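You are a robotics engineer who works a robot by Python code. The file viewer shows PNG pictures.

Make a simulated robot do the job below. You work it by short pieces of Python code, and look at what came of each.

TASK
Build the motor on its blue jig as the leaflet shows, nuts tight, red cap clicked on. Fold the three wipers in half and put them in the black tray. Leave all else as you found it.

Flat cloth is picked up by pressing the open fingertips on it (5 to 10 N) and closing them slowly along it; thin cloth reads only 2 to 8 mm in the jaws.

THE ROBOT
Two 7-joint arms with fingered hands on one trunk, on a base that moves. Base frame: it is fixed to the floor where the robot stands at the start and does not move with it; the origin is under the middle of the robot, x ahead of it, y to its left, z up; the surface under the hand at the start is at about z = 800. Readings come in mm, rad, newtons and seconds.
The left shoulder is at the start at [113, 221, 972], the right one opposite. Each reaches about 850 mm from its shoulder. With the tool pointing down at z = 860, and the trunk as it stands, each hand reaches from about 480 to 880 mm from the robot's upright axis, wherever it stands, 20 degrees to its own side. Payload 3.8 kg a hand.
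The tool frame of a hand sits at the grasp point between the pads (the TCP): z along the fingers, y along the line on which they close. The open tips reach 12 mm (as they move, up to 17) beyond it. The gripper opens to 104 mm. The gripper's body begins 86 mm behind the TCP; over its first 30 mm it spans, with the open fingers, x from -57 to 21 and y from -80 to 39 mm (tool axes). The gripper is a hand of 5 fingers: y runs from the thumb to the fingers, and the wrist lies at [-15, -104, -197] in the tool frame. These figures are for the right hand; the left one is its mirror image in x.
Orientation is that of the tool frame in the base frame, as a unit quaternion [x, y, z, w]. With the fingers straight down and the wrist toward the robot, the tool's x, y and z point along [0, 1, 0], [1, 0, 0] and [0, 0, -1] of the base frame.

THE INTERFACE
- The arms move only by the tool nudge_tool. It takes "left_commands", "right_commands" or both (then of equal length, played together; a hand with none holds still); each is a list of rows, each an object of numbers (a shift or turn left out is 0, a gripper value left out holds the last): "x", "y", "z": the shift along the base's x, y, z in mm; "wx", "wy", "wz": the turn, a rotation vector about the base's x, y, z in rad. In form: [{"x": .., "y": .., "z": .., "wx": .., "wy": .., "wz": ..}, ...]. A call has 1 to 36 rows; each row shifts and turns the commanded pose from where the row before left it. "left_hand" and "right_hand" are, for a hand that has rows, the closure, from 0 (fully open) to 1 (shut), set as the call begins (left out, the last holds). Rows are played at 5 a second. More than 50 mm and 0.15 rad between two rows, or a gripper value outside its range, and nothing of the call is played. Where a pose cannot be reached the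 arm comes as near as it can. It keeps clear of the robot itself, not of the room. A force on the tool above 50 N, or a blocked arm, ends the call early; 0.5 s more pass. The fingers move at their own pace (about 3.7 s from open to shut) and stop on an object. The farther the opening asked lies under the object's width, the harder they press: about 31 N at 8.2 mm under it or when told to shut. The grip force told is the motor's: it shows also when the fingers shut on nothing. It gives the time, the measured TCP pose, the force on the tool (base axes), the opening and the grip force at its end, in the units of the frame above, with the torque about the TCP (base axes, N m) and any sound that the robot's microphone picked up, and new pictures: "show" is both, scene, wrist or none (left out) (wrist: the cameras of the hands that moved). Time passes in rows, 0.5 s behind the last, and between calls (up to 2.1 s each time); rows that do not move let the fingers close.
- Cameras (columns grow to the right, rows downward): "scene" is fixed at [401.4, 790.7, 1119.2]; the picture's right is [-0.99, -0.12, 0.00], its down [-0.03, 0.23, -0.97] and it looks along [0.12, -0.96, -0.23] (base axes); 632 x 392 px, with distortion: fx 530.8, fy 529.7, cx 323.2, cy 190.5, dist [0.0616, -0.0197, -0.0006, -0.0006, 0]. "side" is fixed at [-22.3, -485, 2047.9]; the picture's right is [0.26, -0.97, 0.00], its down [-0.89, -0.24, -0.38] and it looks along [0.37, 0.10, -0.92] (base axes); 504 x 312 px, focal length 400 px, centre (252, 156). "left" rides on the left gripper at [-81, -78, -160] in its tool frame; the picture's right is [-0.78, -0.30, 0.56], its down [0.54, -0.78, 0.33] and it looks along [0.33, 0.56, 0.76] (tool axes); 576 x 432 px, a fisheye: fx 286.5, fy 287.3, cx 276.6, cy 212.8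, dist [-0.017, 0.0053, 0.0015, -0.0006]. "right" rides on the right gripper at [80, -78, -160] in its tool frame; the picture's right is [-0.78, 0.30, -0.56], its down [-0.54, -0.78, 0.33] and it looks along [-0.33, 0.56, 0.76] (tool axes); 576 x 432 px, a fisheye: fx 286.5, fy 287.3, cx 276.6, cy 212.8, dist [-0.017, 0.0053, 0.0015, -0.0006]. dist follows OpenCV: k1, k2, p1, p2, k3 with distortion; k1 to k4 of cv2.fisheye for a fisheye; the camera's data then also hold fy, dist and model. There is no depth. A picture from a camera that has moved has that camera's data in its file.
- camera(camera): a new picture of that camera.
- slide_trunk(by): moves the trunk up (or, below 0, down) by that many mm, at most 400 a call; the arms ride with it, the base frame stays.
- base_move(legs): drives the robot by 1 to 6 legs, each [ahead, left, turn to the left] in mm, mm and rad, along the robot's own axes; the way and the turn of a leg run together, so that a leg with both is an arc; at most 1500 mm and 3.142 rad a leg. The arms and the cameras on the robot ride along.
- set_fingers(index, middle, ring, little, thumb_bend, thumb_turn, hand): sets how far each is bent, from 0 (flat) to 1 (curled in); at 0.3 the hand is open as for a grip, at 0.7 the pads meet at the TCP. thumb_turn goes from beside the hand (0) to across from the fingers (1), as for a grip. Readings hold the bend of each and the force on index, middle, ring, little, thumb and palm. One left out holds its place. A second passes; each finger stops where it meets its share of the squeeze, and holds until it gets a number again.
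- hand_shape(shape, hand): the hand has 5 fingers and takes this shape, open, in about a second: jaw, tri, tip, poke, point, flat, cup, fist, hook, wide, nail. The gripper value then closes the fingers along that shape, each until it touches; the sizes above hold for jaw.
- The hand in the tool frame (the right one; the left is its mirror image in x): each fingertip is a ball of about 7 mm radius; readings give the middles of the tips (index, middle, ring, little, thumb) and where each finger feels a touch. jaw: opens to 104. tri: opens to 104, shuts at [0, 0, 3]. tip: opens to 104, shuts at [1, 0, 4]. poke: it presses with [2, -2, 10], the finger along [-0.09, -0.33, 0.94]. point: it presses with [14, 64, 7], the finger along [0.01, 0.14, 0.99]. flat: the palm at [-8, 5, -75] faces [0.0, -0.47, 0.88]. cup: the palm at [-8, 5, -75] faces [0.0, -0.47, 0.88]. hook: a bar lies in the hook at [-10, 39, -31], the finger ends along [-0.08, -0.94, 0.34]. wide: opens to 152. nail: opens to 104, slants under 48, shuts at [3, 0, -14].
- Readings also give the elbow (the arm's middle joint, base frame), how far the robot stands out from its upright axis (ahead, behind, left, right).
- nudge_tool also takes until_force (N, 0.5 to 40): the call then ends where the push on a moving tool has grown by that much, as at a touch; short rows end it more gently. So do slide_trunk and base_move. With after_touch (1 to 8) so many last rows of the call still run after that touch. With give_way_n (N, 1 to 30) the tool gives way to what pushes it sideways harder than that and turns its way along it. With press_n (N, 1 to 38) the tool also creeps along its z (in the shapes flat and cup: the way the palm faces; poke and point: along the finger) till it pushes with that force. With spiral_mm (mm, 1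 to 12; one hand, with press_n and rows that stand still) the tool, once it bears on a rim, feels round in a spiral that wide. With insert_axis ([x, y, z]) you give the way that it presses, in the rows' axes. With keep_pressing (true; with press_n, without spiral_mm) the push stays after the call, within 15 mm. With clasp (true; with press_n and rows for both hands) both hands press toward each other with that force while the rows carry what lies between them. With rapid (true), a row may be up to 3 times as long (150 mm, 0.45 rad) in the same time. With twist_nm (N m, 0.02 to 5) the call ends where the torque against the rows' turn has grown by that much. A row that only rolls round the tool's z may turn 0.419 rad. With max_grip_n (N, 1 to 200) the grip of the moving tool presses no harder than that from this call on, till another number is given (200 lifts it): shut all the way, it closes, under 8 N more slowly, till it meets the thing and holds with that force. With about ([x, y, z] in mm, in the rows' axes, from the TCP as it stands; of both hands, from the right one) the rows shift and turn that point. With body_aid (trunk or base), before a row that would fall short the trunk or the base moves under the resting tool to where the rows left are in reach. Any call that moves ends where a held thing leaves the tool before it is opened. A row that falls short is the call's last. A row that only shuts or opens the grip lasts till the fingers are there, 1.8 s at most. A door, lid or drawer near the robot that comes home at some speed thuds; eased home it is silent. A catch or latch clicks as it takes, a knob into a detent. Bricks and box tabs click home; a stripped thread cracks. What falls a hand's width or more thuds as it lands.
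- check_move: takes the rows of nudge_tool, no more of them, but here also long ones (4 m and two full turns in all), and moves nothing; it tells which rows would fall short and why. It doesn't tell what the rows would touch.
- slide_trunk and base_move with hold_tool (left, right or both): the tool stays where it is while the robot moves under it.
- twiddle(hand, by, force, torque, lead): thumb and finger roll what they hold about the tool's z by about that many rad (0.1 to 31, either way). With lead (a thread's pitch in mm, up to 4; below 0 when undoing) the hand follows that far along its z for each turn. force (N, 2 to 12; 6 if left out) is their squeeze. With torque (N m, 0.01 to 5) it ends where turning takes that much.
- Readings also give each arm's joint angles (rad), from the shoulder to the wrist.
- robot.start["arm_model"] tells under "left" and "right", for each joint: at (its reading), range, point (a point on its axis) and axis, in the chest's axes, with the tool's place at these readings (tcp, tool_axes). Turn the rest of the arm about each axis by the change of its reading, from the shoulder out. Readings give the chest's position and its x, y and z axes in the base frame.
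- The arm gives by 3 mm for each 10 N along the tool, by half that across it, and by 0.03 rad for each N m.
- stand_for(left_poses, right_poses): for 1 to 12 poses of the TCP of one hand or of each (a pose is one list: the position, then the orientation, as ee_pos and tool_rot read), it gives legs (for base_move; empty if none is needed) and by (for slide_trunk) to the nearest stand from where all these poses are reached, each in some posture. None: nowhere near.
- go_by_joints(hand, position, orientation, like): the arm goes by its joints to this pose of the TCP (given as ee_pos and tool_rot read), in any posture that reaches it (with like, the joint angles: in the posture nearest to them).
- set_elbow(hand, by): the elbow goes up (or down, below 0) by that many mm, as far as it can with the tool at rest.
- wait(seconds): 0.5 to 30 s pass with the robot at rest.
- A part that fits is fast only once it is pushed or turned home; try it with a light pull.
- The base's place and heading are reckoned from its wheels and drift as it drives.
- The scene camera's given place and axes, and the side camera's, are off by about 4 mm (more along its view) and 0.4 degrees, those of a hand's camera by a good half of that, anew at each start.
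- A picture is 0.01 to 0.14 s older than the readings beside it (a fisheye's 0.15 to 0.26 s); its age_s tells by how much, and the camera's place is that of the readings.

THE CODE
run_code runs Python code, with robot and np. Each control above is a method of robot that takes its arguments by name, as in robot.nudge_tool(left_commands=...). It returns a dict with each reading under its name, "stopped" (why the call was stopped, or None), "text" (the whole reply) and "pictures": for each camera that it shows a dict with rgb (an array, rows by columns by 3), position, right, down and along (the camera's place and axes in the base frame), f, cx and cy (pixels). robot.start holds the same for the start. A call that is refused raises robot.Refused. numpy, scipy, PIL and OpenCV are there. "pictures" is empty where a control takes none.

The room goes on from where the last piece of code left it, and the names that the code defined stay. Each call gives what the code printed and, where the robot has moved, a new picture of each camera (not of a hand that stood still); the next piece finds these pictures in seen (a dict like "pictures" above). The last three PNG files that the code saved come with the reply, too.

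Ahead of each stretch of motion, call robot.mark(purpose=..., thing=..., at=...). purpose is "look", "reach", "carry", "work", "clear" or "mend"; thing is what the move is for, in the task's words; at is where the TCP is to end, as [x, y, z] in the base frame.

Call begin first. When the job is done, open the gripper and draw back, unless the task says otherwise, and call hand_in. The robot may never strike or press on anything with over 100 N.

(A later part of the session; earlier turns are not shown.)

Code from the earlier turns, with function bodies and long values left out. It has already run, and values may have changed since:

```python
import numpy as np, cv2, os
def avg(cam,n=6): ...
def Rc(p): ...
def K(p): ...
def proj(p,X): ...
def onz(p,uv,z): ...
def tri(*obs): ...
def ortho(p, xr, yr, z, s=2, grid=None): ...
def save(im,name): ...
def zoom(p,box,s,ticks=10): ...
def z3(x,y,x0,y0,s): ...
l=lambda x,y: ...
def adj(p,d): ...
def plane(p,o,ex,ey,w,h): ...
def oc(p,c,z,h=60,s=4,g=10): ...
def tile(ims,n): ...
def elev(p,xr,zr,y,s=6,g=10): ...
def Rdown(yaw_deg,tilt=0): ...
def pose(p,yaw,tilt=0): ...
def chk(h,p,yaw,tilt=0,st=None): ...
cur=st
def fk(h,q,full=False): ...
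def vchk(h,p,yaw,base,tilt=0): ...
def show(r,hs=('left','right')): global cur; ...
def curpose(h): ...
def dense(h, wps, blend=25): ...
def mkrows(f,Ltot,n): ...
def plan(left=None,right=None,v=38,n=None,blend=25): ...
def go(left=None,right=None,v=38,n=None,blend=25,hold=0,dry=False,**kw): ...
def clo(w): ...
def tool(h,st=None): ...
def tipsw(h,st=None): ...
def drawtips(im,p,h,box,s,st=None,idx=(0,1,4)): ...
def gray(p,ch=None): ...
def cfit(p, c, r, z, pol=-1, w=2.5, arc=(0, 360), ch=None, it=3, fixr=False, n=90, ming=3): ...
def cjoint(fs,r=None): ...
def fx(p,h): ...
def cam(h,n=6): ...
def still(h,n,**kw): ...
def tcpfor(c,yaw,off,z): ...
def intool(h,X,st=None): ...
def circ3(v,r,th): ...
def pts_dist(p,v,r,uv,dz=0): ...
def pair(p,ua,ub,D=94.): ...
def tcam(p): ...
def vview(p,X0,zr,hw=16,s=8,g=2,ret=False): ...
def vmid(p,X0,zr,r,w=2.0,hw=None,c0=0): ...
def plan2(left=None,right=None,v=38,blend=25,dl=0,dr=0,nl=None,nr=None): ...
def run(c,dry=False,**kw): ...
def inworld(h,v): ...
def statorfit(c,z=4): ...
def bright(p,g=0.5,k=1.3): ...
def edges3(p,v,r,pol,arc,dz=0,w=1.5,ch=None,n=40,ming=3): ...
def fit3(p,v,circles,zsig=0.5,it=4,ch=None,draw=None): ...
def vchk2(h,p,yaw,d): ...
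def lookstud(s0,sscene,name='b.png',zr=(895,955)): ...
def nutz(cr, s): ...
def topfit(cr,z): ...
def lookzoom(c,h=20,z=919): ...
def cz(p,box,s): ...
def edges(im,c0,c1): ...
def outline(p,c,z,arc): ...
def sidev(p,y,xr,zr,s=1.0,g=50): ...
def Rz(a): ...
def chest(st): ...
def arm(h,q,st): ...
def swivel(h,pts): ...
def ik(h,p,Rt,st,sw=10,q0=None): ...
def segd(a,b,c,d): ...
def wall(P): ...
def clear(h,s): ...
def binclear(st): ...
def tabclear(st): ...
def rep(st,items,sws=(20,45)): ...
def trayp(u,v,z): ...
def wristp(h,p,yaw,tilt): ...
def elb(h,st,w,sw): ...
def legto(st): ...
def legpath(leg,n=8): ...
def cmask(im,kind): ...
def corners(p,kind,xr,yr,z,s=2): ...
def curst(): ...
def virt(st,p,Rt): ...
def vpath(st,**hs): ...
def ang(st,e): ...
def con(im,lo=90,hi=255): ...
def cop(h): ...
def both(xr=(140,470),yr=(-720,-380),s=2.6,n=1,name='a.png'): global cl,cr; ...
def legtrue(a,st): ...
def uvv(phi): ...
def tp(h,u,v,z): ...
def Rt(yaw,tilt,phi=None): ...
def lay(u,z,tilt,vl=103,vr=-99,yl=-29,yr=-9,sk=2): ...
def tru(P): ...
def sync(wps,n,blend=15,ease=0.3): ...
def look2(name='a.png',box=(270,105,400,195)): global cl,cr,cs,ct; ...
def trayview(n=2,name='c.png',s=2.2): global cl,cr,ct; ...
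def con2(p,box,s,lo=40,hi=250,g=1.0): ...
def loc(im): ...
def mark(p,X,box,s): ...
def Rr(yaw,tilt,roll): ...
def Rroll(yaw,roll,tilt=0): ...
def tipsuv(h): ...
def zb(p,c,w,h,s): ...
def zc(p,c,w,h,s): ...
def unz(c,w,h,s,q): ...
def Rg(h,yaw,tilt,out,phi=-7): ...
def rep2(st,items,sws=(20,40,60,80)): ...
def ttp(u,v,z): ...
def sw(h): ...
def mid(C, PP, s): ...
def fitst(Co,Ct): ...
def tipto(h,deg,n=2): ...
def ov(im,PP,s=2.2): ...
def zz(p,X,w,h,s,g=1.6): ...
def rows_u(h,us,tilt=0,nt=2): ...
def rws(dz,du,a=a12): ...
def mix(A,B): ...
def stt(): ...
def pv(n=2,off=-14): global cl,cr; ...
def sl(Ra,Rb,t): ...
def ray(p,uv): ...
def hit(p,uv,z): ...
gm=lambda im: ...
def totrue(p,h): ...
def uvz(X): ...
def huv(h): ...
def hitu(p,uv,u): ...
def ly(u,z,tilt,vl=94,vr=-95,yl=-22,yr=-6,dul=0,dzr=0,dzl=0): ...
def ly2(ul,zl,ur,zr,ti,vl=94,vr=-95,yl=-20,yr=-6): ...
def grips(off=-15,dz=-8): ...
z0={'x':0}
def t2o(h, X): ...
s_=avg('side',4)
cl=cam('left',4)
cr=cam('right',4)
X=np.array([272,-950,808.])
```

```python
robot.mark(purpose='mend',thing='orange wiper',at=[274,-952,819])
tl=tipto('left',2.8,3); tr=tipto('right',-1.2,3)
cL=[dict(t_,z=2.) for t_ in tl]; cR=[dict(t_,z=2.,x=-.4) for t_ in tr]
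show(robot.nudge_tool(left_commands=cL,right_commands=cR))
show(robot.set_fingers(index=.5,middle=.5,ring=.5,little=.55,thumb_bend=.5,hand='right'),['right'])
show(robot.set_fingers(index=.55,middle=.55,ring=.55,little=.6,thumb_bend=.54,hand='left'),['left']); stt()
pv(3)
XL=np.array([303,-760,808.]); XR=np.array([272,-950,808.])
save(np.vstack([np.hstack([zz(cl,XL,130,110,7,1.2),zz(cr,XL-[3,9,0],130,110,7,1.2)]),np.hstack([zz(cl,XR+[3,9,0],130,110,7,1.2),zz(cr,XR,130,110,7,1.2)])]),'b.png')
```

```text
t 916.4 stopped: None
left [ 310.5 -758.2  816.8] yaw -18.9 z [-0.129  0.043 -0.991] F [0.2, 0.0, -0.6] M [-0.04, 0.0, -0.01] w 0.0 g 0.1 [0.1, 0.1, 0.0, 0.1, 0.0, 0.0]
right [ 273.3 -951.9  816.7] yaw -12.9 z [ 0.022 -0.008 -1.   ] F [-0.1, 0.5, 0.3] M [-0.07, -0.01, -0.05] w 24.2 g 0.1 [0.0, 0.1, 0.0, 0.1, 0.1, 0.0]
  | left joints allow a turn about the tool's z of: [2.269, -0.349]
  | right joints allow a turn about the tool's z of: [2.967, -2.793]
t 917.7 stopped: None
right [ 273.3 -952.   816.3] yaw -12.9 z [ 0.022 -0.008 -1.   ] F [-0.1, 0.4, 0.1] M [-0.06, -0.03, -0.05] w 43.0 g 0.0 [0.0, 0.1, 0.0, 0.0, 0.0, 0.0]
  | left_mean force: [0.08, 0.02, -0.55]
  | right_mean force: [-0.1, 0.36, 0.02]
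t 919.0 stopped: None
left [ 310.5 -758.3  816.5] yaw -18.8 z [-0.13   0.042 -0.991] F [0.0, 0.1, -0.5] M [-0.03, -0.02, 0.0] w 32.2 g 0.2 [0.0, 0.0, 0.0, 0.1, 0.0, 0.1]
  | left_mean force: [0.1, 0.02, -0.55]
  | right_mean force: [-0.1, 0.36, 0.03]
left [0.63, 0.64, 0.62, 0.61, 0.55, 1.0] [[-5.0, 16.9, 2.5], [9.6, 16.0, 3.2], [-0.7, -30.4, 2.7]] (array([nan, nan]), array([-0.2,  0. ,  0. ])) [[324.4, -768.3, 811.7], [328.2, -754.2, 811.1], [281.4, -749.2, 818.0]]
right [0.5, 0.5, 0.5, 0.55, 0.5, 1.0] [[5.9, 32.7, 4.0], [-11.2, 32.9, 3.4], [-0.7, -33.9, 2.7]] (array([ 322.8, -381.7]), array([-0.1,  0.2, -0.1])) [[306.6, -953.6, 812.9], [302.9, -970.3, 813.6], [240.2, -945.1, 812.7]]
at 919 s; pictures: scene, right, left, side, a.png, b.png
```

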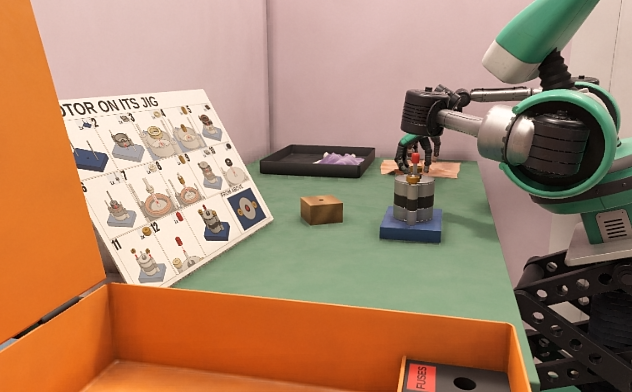

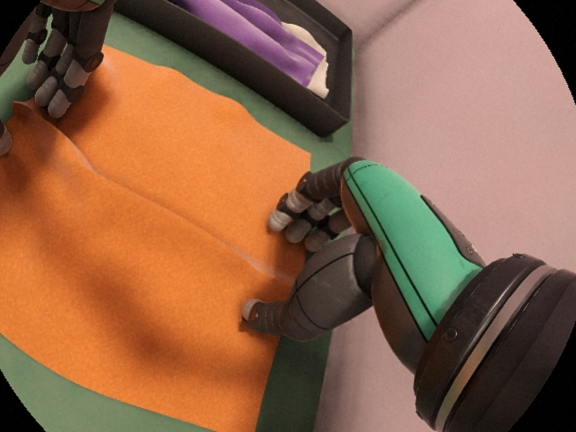

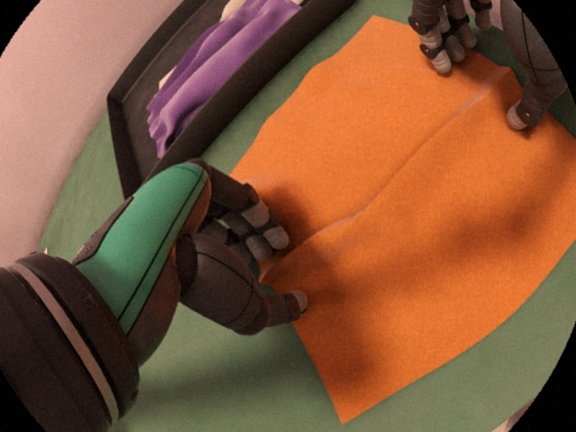

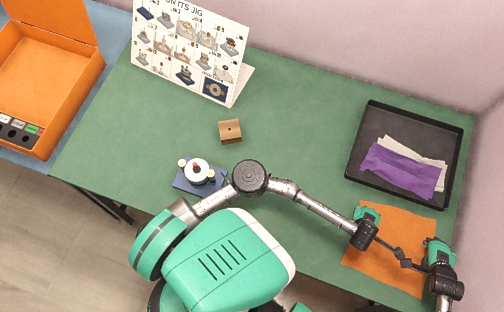

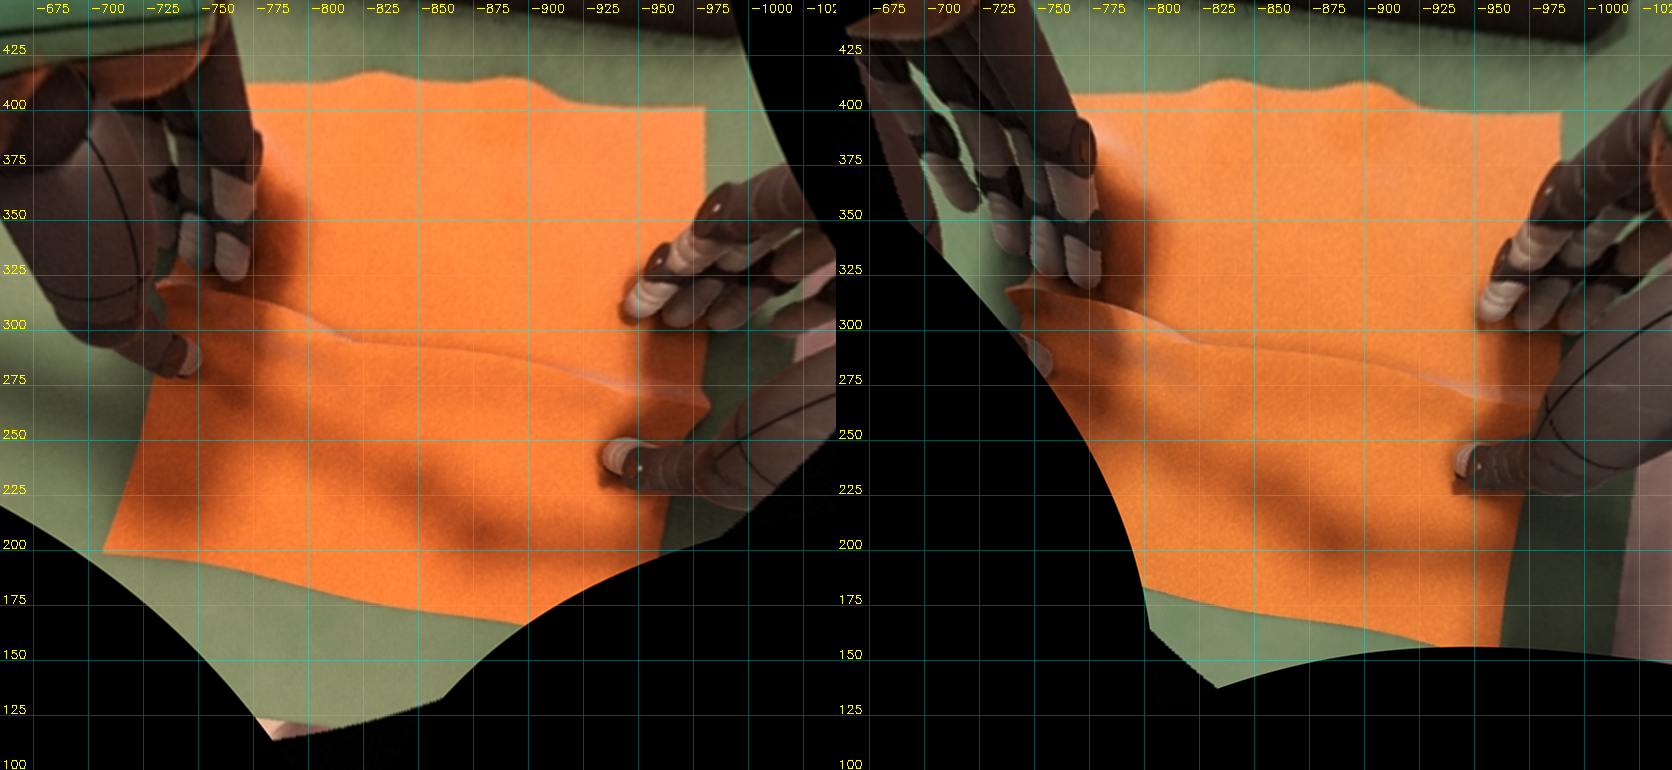

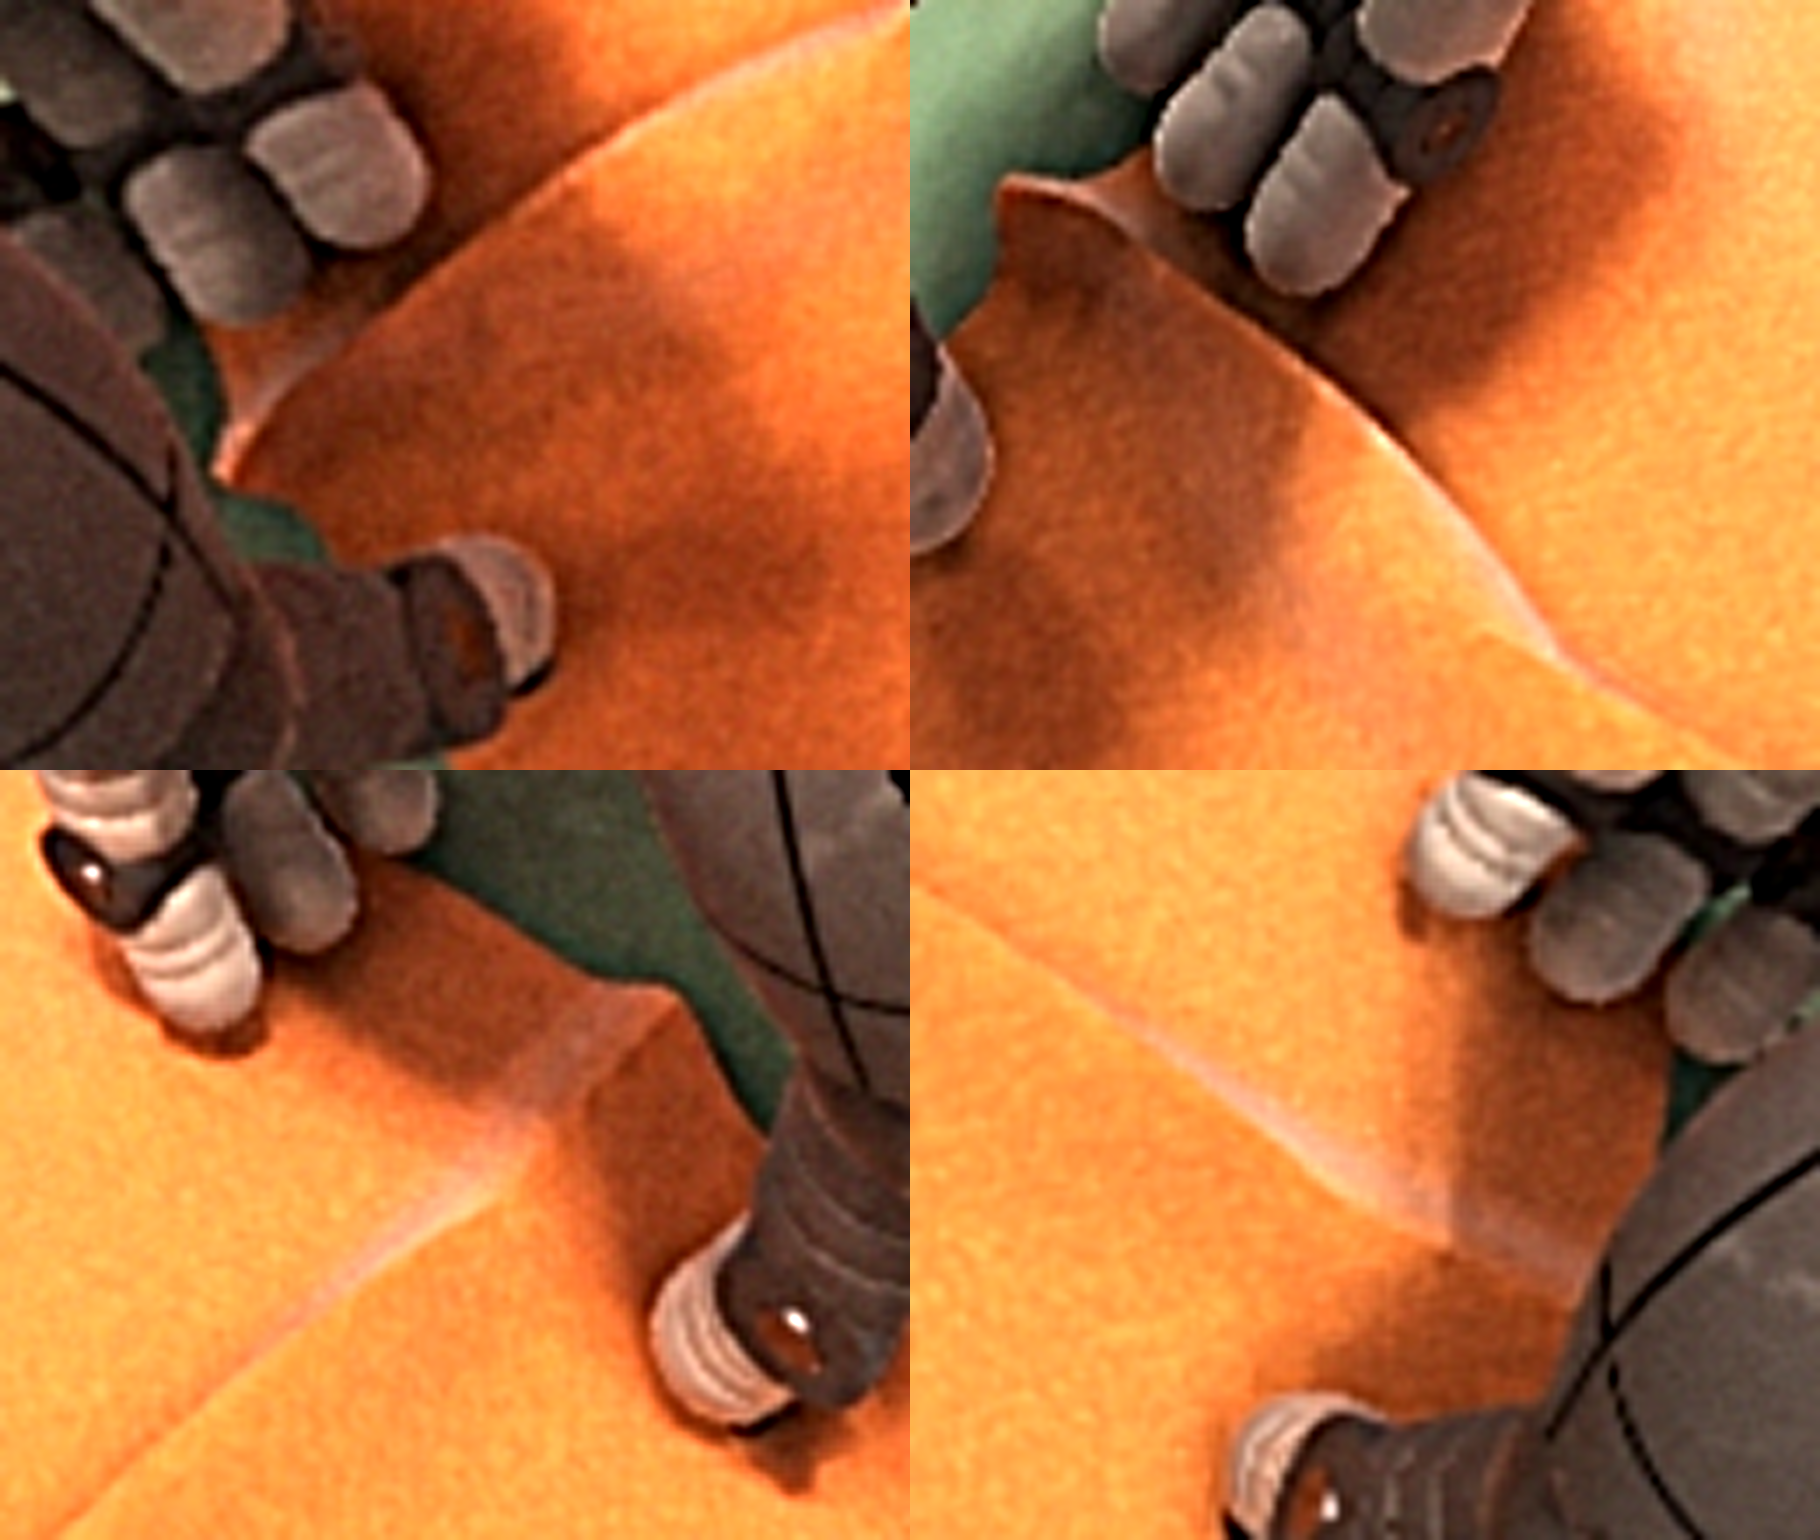

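```python
def zorg(p,X,w,h):
    c=proj(p,np.array(X,float)[None])[0]; return np.array([int(max(0,c[0]-w/2)),int(max(0,c[1]-h/2))])
def zp(p,X,uv,w=130,h=110,s=7): return zorg(p,X,w,h)+(np.array(uv)+.5)/s-.5
dLR=np.array([3,9,-2.])
crL=dict(cr,position=np.array(cr['position'])+dLR)
a=zp(cl,XL,(222,470)); b=zp(cr,XL-[3,9,0],(93,185))
print('left end crest',tri((cl,a),(crL,b)))
print('kink',tri((cl,zp(cl,XL,(900,20))),(crL,zp(cr,XL-[3,9,0],(640,650)))))
for uv in((330,360),(450,260),(600,140)):
    print(uv,[hit(cl,zp(cl,XL,uv),z).tolist() for z in(812,816,820)])
for uv in((250,260),(390,360),(500,450)):
    print('R',uv,[hit(crL,zp(cr,XL-[3,9,0],uv),z).tolist() for z in(812,816,820)])
print('near base L',hit(cl,zp(cl,XL,(330,555)),802),hit(cl,zp(cl,XL,(290,505)),802),'far base',hit(cl,zp(cl,XL,(215,370)),802))
a=zp(cl,XR+[3,9,0],(678,225))
print('right end',[(hit(cl,a,z)-dLR).tolist() for z in(810,814,818)], 'far base',hit(cl,zp(cl,XR+[3,9,0],(590,208)),803)-dLR,'near base',hit(cl,zp(cl,XR+[3,9,0],(760,360)),803)-dLR)
print('R crest',[hit(cr,zp(cr,XR,(540,480)),z).tolist() for z in(812,816,820)])
save(np.hstack([ortho(cl,(130,430),(-1010,-690),802,2.8,10)]),'a.png')
```

```text
left end crest (array([ 315.1, -735.4,  811.2]), [[0.1, 1.2], [1.1, -0.5]])
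kink (array([ 288.7, -814.9,  820.5]), [[-0.1, 0.2], [0.2, 0.1]])
(330, 360) [[314.1, -753.2, 812.0], [312.2, -754.7, 816.0], [310.2, -756.1, 820.0]]
(450, 260) [[311.2, -769.4, 812.0], [309.3, -770.4, 816.0], [307.4, -771.5, 820.0]]
(600, 140) [[307.2, -788.1, 812.0], [305.4, -788.8, 816.0], [303.6, -789.4, 820.0]]
R (250, 260) [[313.2, -757.0, 812.0], [310.7, -759.2, 816.0], [308.1, -761.5, 820.0]]
R (390, 360) [[309.4, -776.7, 812.0], [306.9, -778.4, 816.0], [304.5, -780.2, 820.0]]
R (500, 450) [[305.4, -791.6, 812.0], [303.1, -793.0, 816.0], [300.8, -794.4, 820.0]]
near base L [ 304.2 -735.1  802. ] [ 311.5 -735.3  802. ] far base [ 328.9 -738.6  802. ]
right end [[260.0, -984.6, 812.0], [259.2, -980.9, 816.0], [258.5, -977.2, 820.0]] far base [ 271.  -986.6  805. ] near base [ 246.5 -979.2  805. ]
R crest [[264.2, -957.6, 812.0], [262.8, -955.1, 816.0], [261.5, -952.6, 820.0]]
at 919 s; pictures: a.png
```

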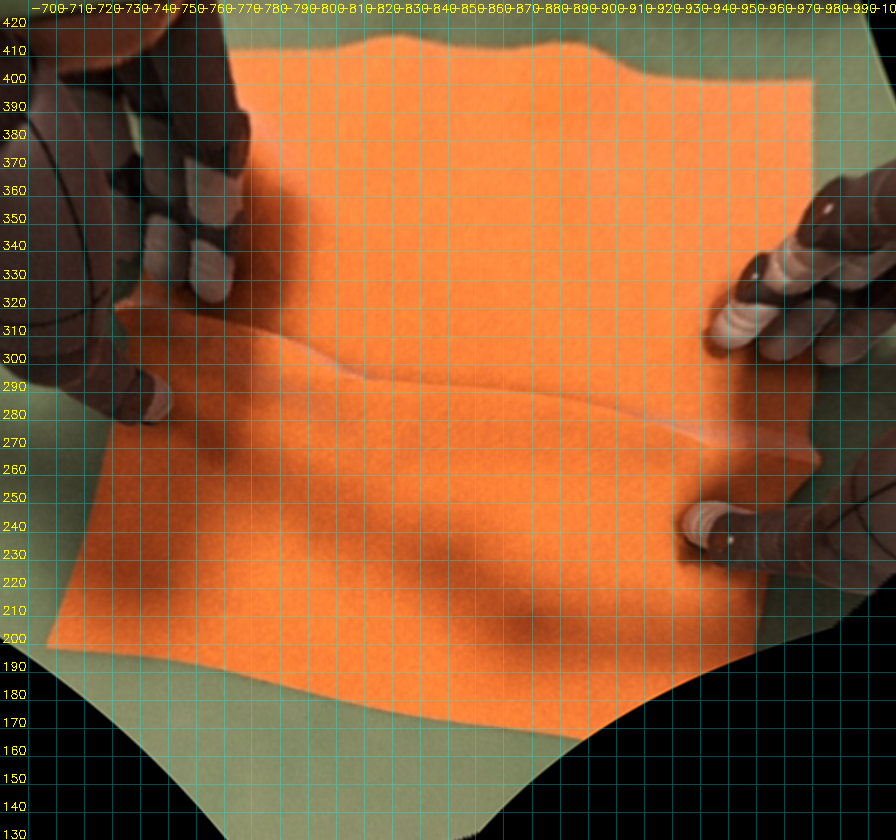

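```python
robot.mark(purpose='mend',thing='orange wiper',at=[273.5,-952,813.3])
cL=[dict(t_,z=.5,x=.1) for t_ in tipto('left',-5.6,3)]; cR=[dict(t_,z=3.) for t_ in tipto('right',0.6,3)]
show(robot.nudge_tool(left_commands=cL,right_commands=cR))
show(robot.set_fingers(thumb_bend=.64,hand='right'),['right'])
show(robot.set_fingers(index=.54,middle=.54,ring=.54,hand='left'),['left']); stt()
pv(2)
save(np.vstack([np.hstack([zz(cl,XL,130,110,7,1.2),zz(cr,XL-[3,9,0],130,110,7,1.2)]),np.hstack([zz(cl,XR+[3,9,0],130,110,7,1.2),zz(cr,XR,130,110,7,1.2)])]),'b.png')
```

```text
t 920.3 stopped: None
left [ 310.5 -758.6  817.5] yaw -18.8 z [-0.039  0.009 -0.999] F [0.2, 0.0, -0.4] M [-0.02, 0.02, -0.01] w 40.0 g 0.1 [0.0, 0.0, 0.0, 0.1, 0.0, 0.1]
right [ 273.4 -951.8  824.7] yaw -12.9 z [ 0.013 -0.01  -1.   ] F [-0.3, 0.2, 0.2] M [-0.03, -0.05, -0.03] w 52.6 g 0.0 [0.0, 0.1, 0.0, 0.0, 0.0, 0.0]
  | left joints allow a turn about the tool's z of: [2.443, -0.349]
  | right joints allow a turn about the tool's z of: [3.142, -2.793]
t 921.2 stopped: None
right [ 273.4 -951.8  824.6] yaw -12.9 z [ 0.013 -0.01  -1.   ] F [-0.2, 0.2, 0.3] M [-0.04, -0.02, -0.03] w 34.2 g 0.1 [0.0, 0.0, 0.1, 0.0, 0.0, 0.0]
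  | left_mean force: [0.17, 0.09, -0.5]
  | right_mean force: [-0.17, 0.18, 0.18]
t 922.0 stopped: None
left [ 310.2 -758.7  817.6] yaw -18.8 z [-0.039  0.009 -0.999] F [0.3, 0.4, -0.4] M [-0.07, 0.01, -0.03] w 41.8 g 0.0 [0.0, 0.0, 0.0, 0.0, 0.0, 0.0]
  | left_mean force: [0.17, 0.12, -0.48]
  | right_mean force: [-0.2, 0.18, 0.19]
left [0.54, 0.54, 0.54, 0.6, 0.55, 1.0] [[-5.8, 28.1, 4.2], [10.8, 27.9, 3.9], [-0.6, -29.4, 3.2]] (array([-348.4,  -92.5]), array([0.1, 0.3, 0.1])) [[334.7, -773.2, 812.3], [339.9, -757.4, 812.6], [282.1, -749.8, 815.6]]
right [0.5, 0.5, 0.5, 0.55, 0.65, 1.0] [[5.9, 32.7, 4.0], [-11.2, 32.9, 3.4], [2.2, -15.7, 3.6]] (array([nan, nan]), array([0.1, 0.1, 0. ])) [[306.6, -953.4, 821.1], [303.0, -970.1, 821.8], [258.6, -946.2, 820.7]]
at 922 s; pictures: scene, right, left, side, a.png, b.png
```

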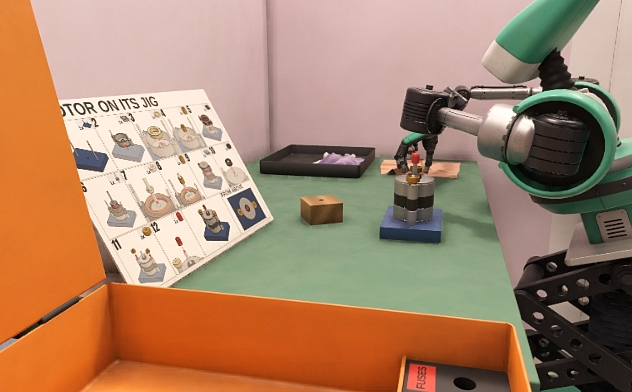

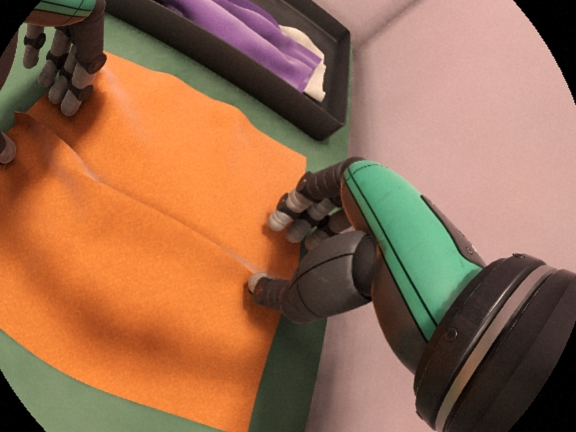

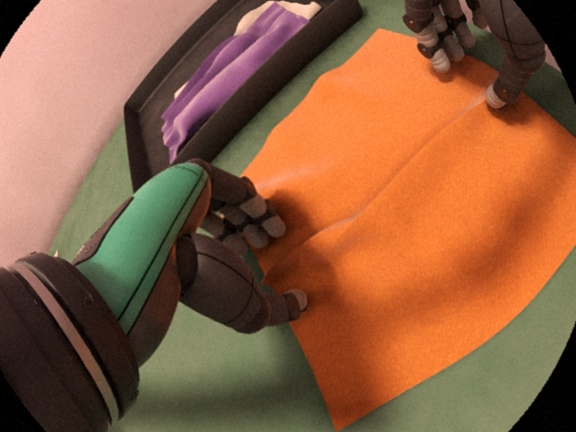

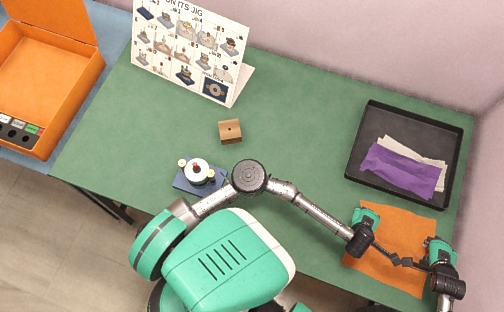

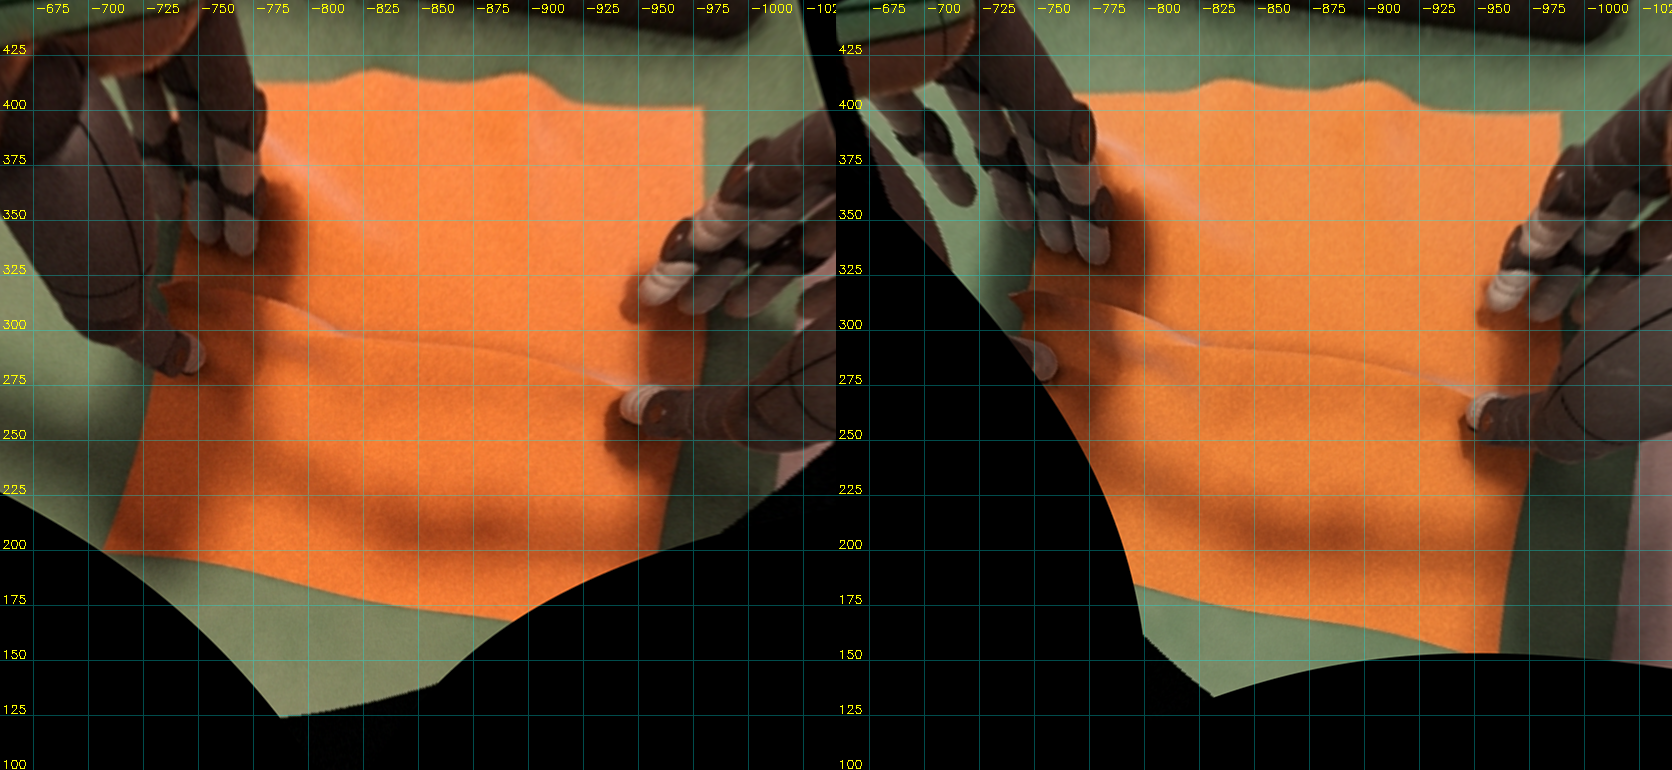

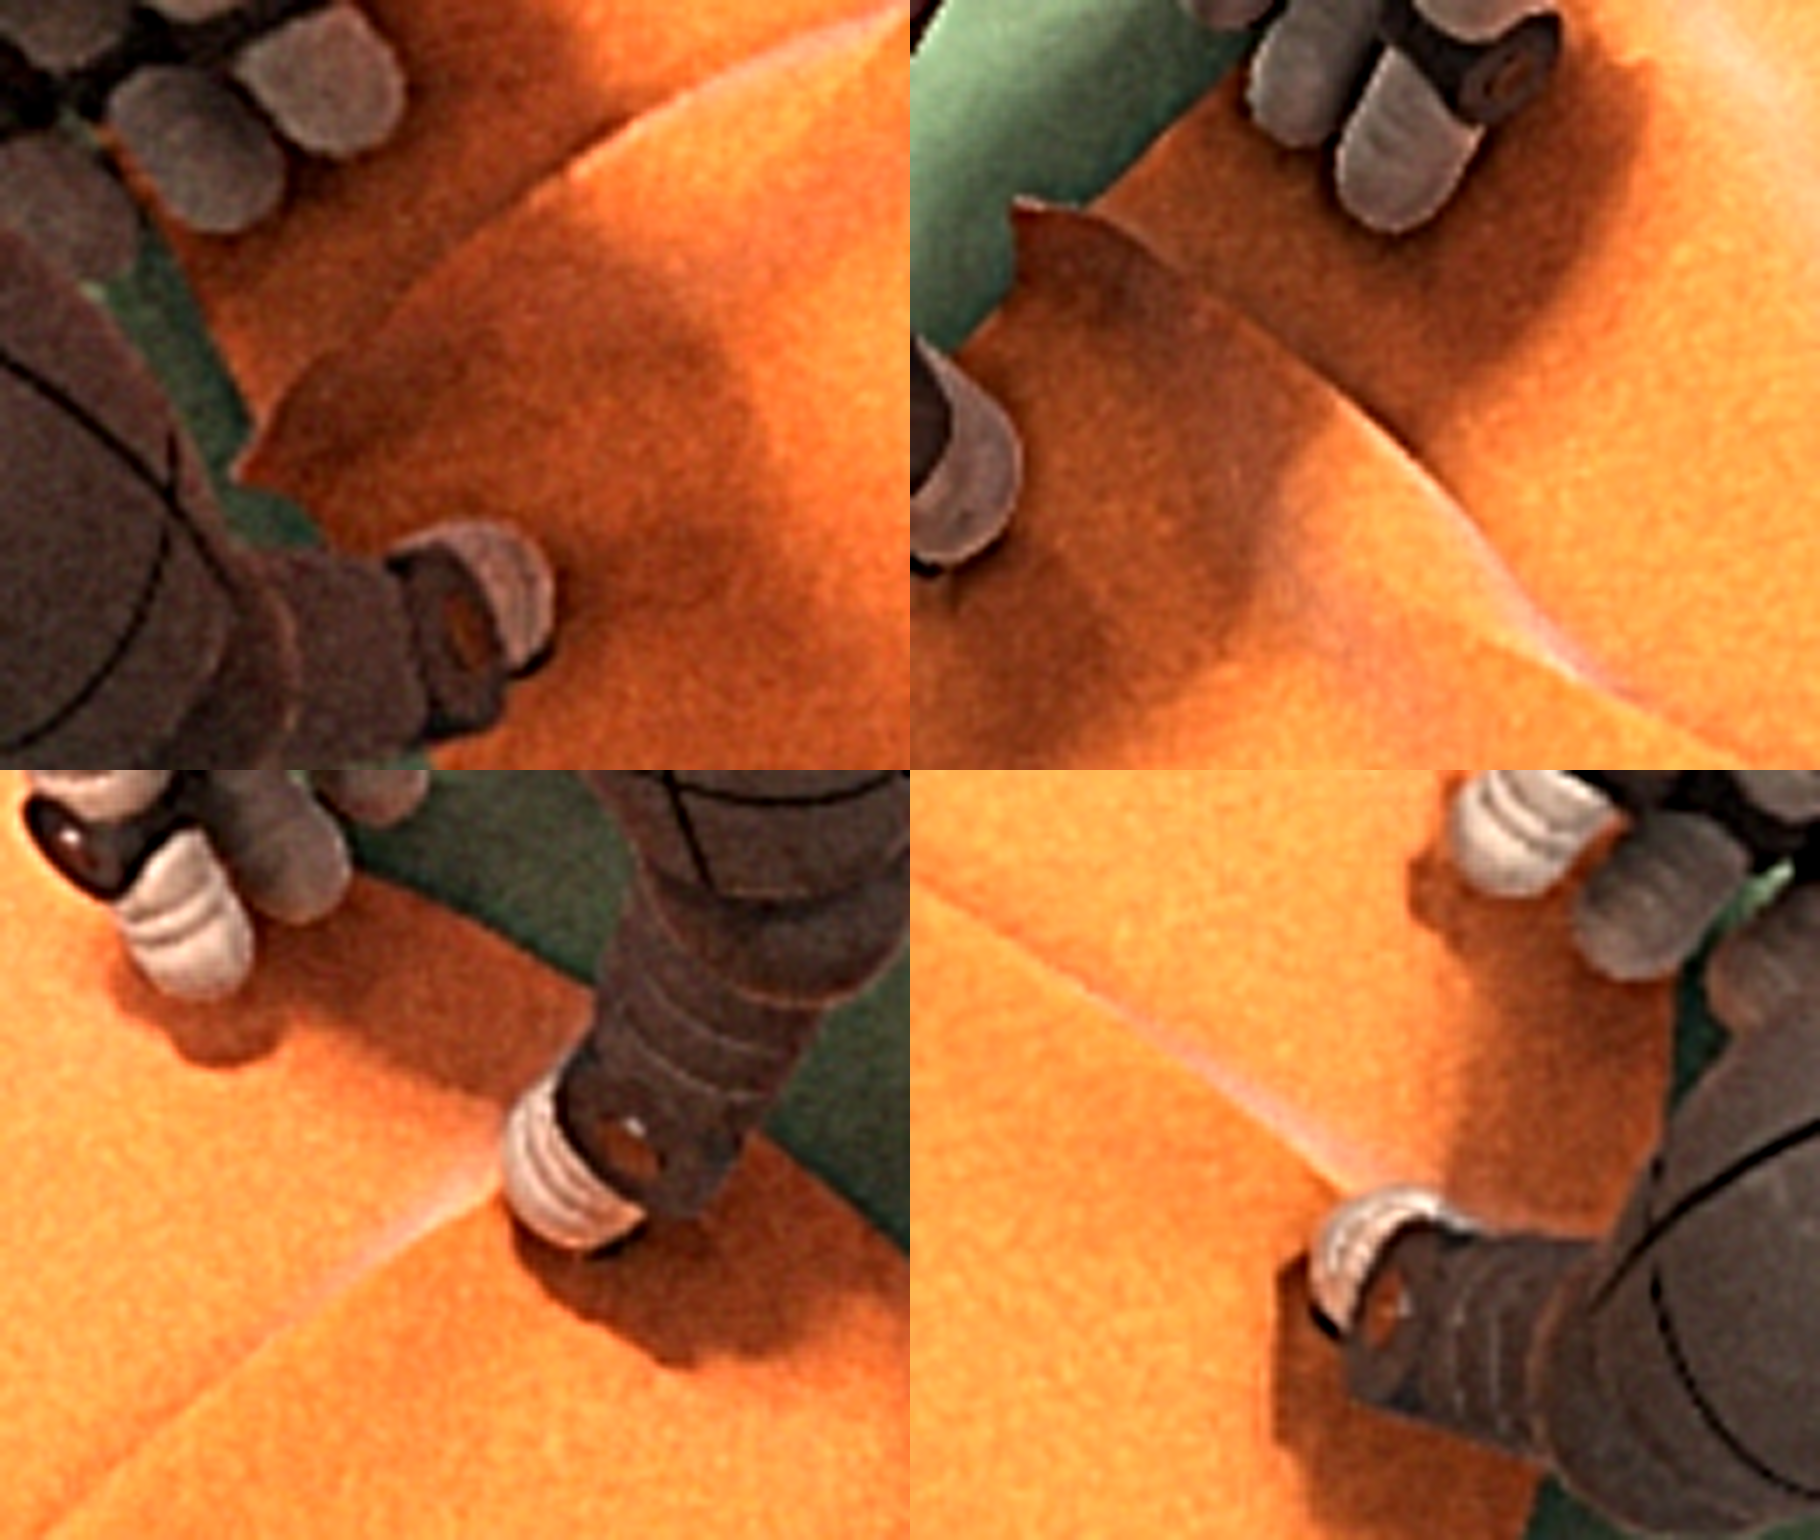

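```python
robot.mark(purpose='work',thing='orange wiper',at=[276.5,-952,813])
cL=[dict(x=0,z=0)]+[dict(t_,z=-1.) for t_ in tipto('left',-0.6,3)]; cR=[dict(x=2.,z=-1.),dict(x=1.2,z=-3.5),dict(z=-3.5),dict(z=-2.5)]
show(robot.nudge_tool(left_commands=cL,right_commands=cR))
show(robot.nudge_tool(left_commands=[z0]*6,right_commands=[z0]*6,press_n=6.5)); stt()
pv(2)
def four():
    save(np.vstack([np.hstack([zz(cl,XL,130,110,7,1.2),zz(cr,XL-[3,9,0],130,110,7,1.2)]),np.hstack([zz(cl,XR+[3,9,0],130,110,7,1.2),zz(cr,XR,130,110,7,1.2)])]),'b.png')
four()
```

```text
t 923.1 stopped: None
left [ 310.8 -758.6  815.5] yaw -18.8 z [-0.029  0.009 -1.   ] F [0.1, -1.0, 1.9] M [-0.02, -0.08, -0.04] w 41.8 g 0.1 [0.0, 0.0, 0.0, 0.0, 0.0, 0.0]
right [ 276.5 -952.3  814.7] yaw -12.9 z [ 0.013 -0.01  -1.   ] F [-0.1, 0.1, 0.5] M [-0.02, 0.0, -0.02] w 34.0 g 0.1 [0.1, 0.1, 0.0, 0.0, 0.1, 0.0]
  | left joints allow a turn about the tool's z of: [2.443, -0.349]
  | right joints allow a turn about the tool's z of: [2.967, -2.793]
t 924.6 stopped: None
left [ 310.8 -758.6  814.9] yaw -18.8 z [-0.023  0.008 -1.   ] F [0.9, -0.5, 6.6] M [-0.07, -0.16, -0.06] w 41.6 g 0.2 [0.0, 0.0, 0.1, 0.0, 0.0, 0.0]
right [ 275.6 -951.5  813. ] yaw -12.9 z [ 0.013 -0.01  -1.   ] F [-0.9, 0.0, 6.0] M [0.01, 0.05, -0.01] w 33.0 g 0.0 [0.0, 0.0, 0.0, 0.1, 0.0, 0.1]
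  | left_mean force: [0.81, -0.71, 4.89]
  | right_mean force: [-0.75, 0.14, 5.06]
  | left joints allow a turn about the tool's z of: [2.443, -0.349]
  | right joints allow a turn about the tool's z of: [2.967, -2.793]
left [0.54, 0.54, 0.54, 0.6, 0.55, 1.0] [[-6.6, 27.4, 4.0], [11.6, 27.7, 3.5], [-0.6, -29.4, 3.2]] (array([ 2.8, 21.4]), array([ 0.7, -0.6,  7.1])) [[334.5, -773.6, 810.2], [340.7, -756.5, 810.7], [282.7, -749.7, 812.4]]
right [0.5, 0.5, 0.5, 0.55, 0.65, 1.0] [[5.9, 32.7, 4.0], [-11.2, 32.9, 3.4], [1.9, -15.1, 2.6]] (array([  2.3, -12.9]), array([-0.7, -0.2,  5.8])) [[308.8, -953.1, 809.5], [305.2, -969.8, 810.2], [261.3, -946.3, 810.2]]
at 925 s; pictures: scene, right, side, a.png, b.png
```

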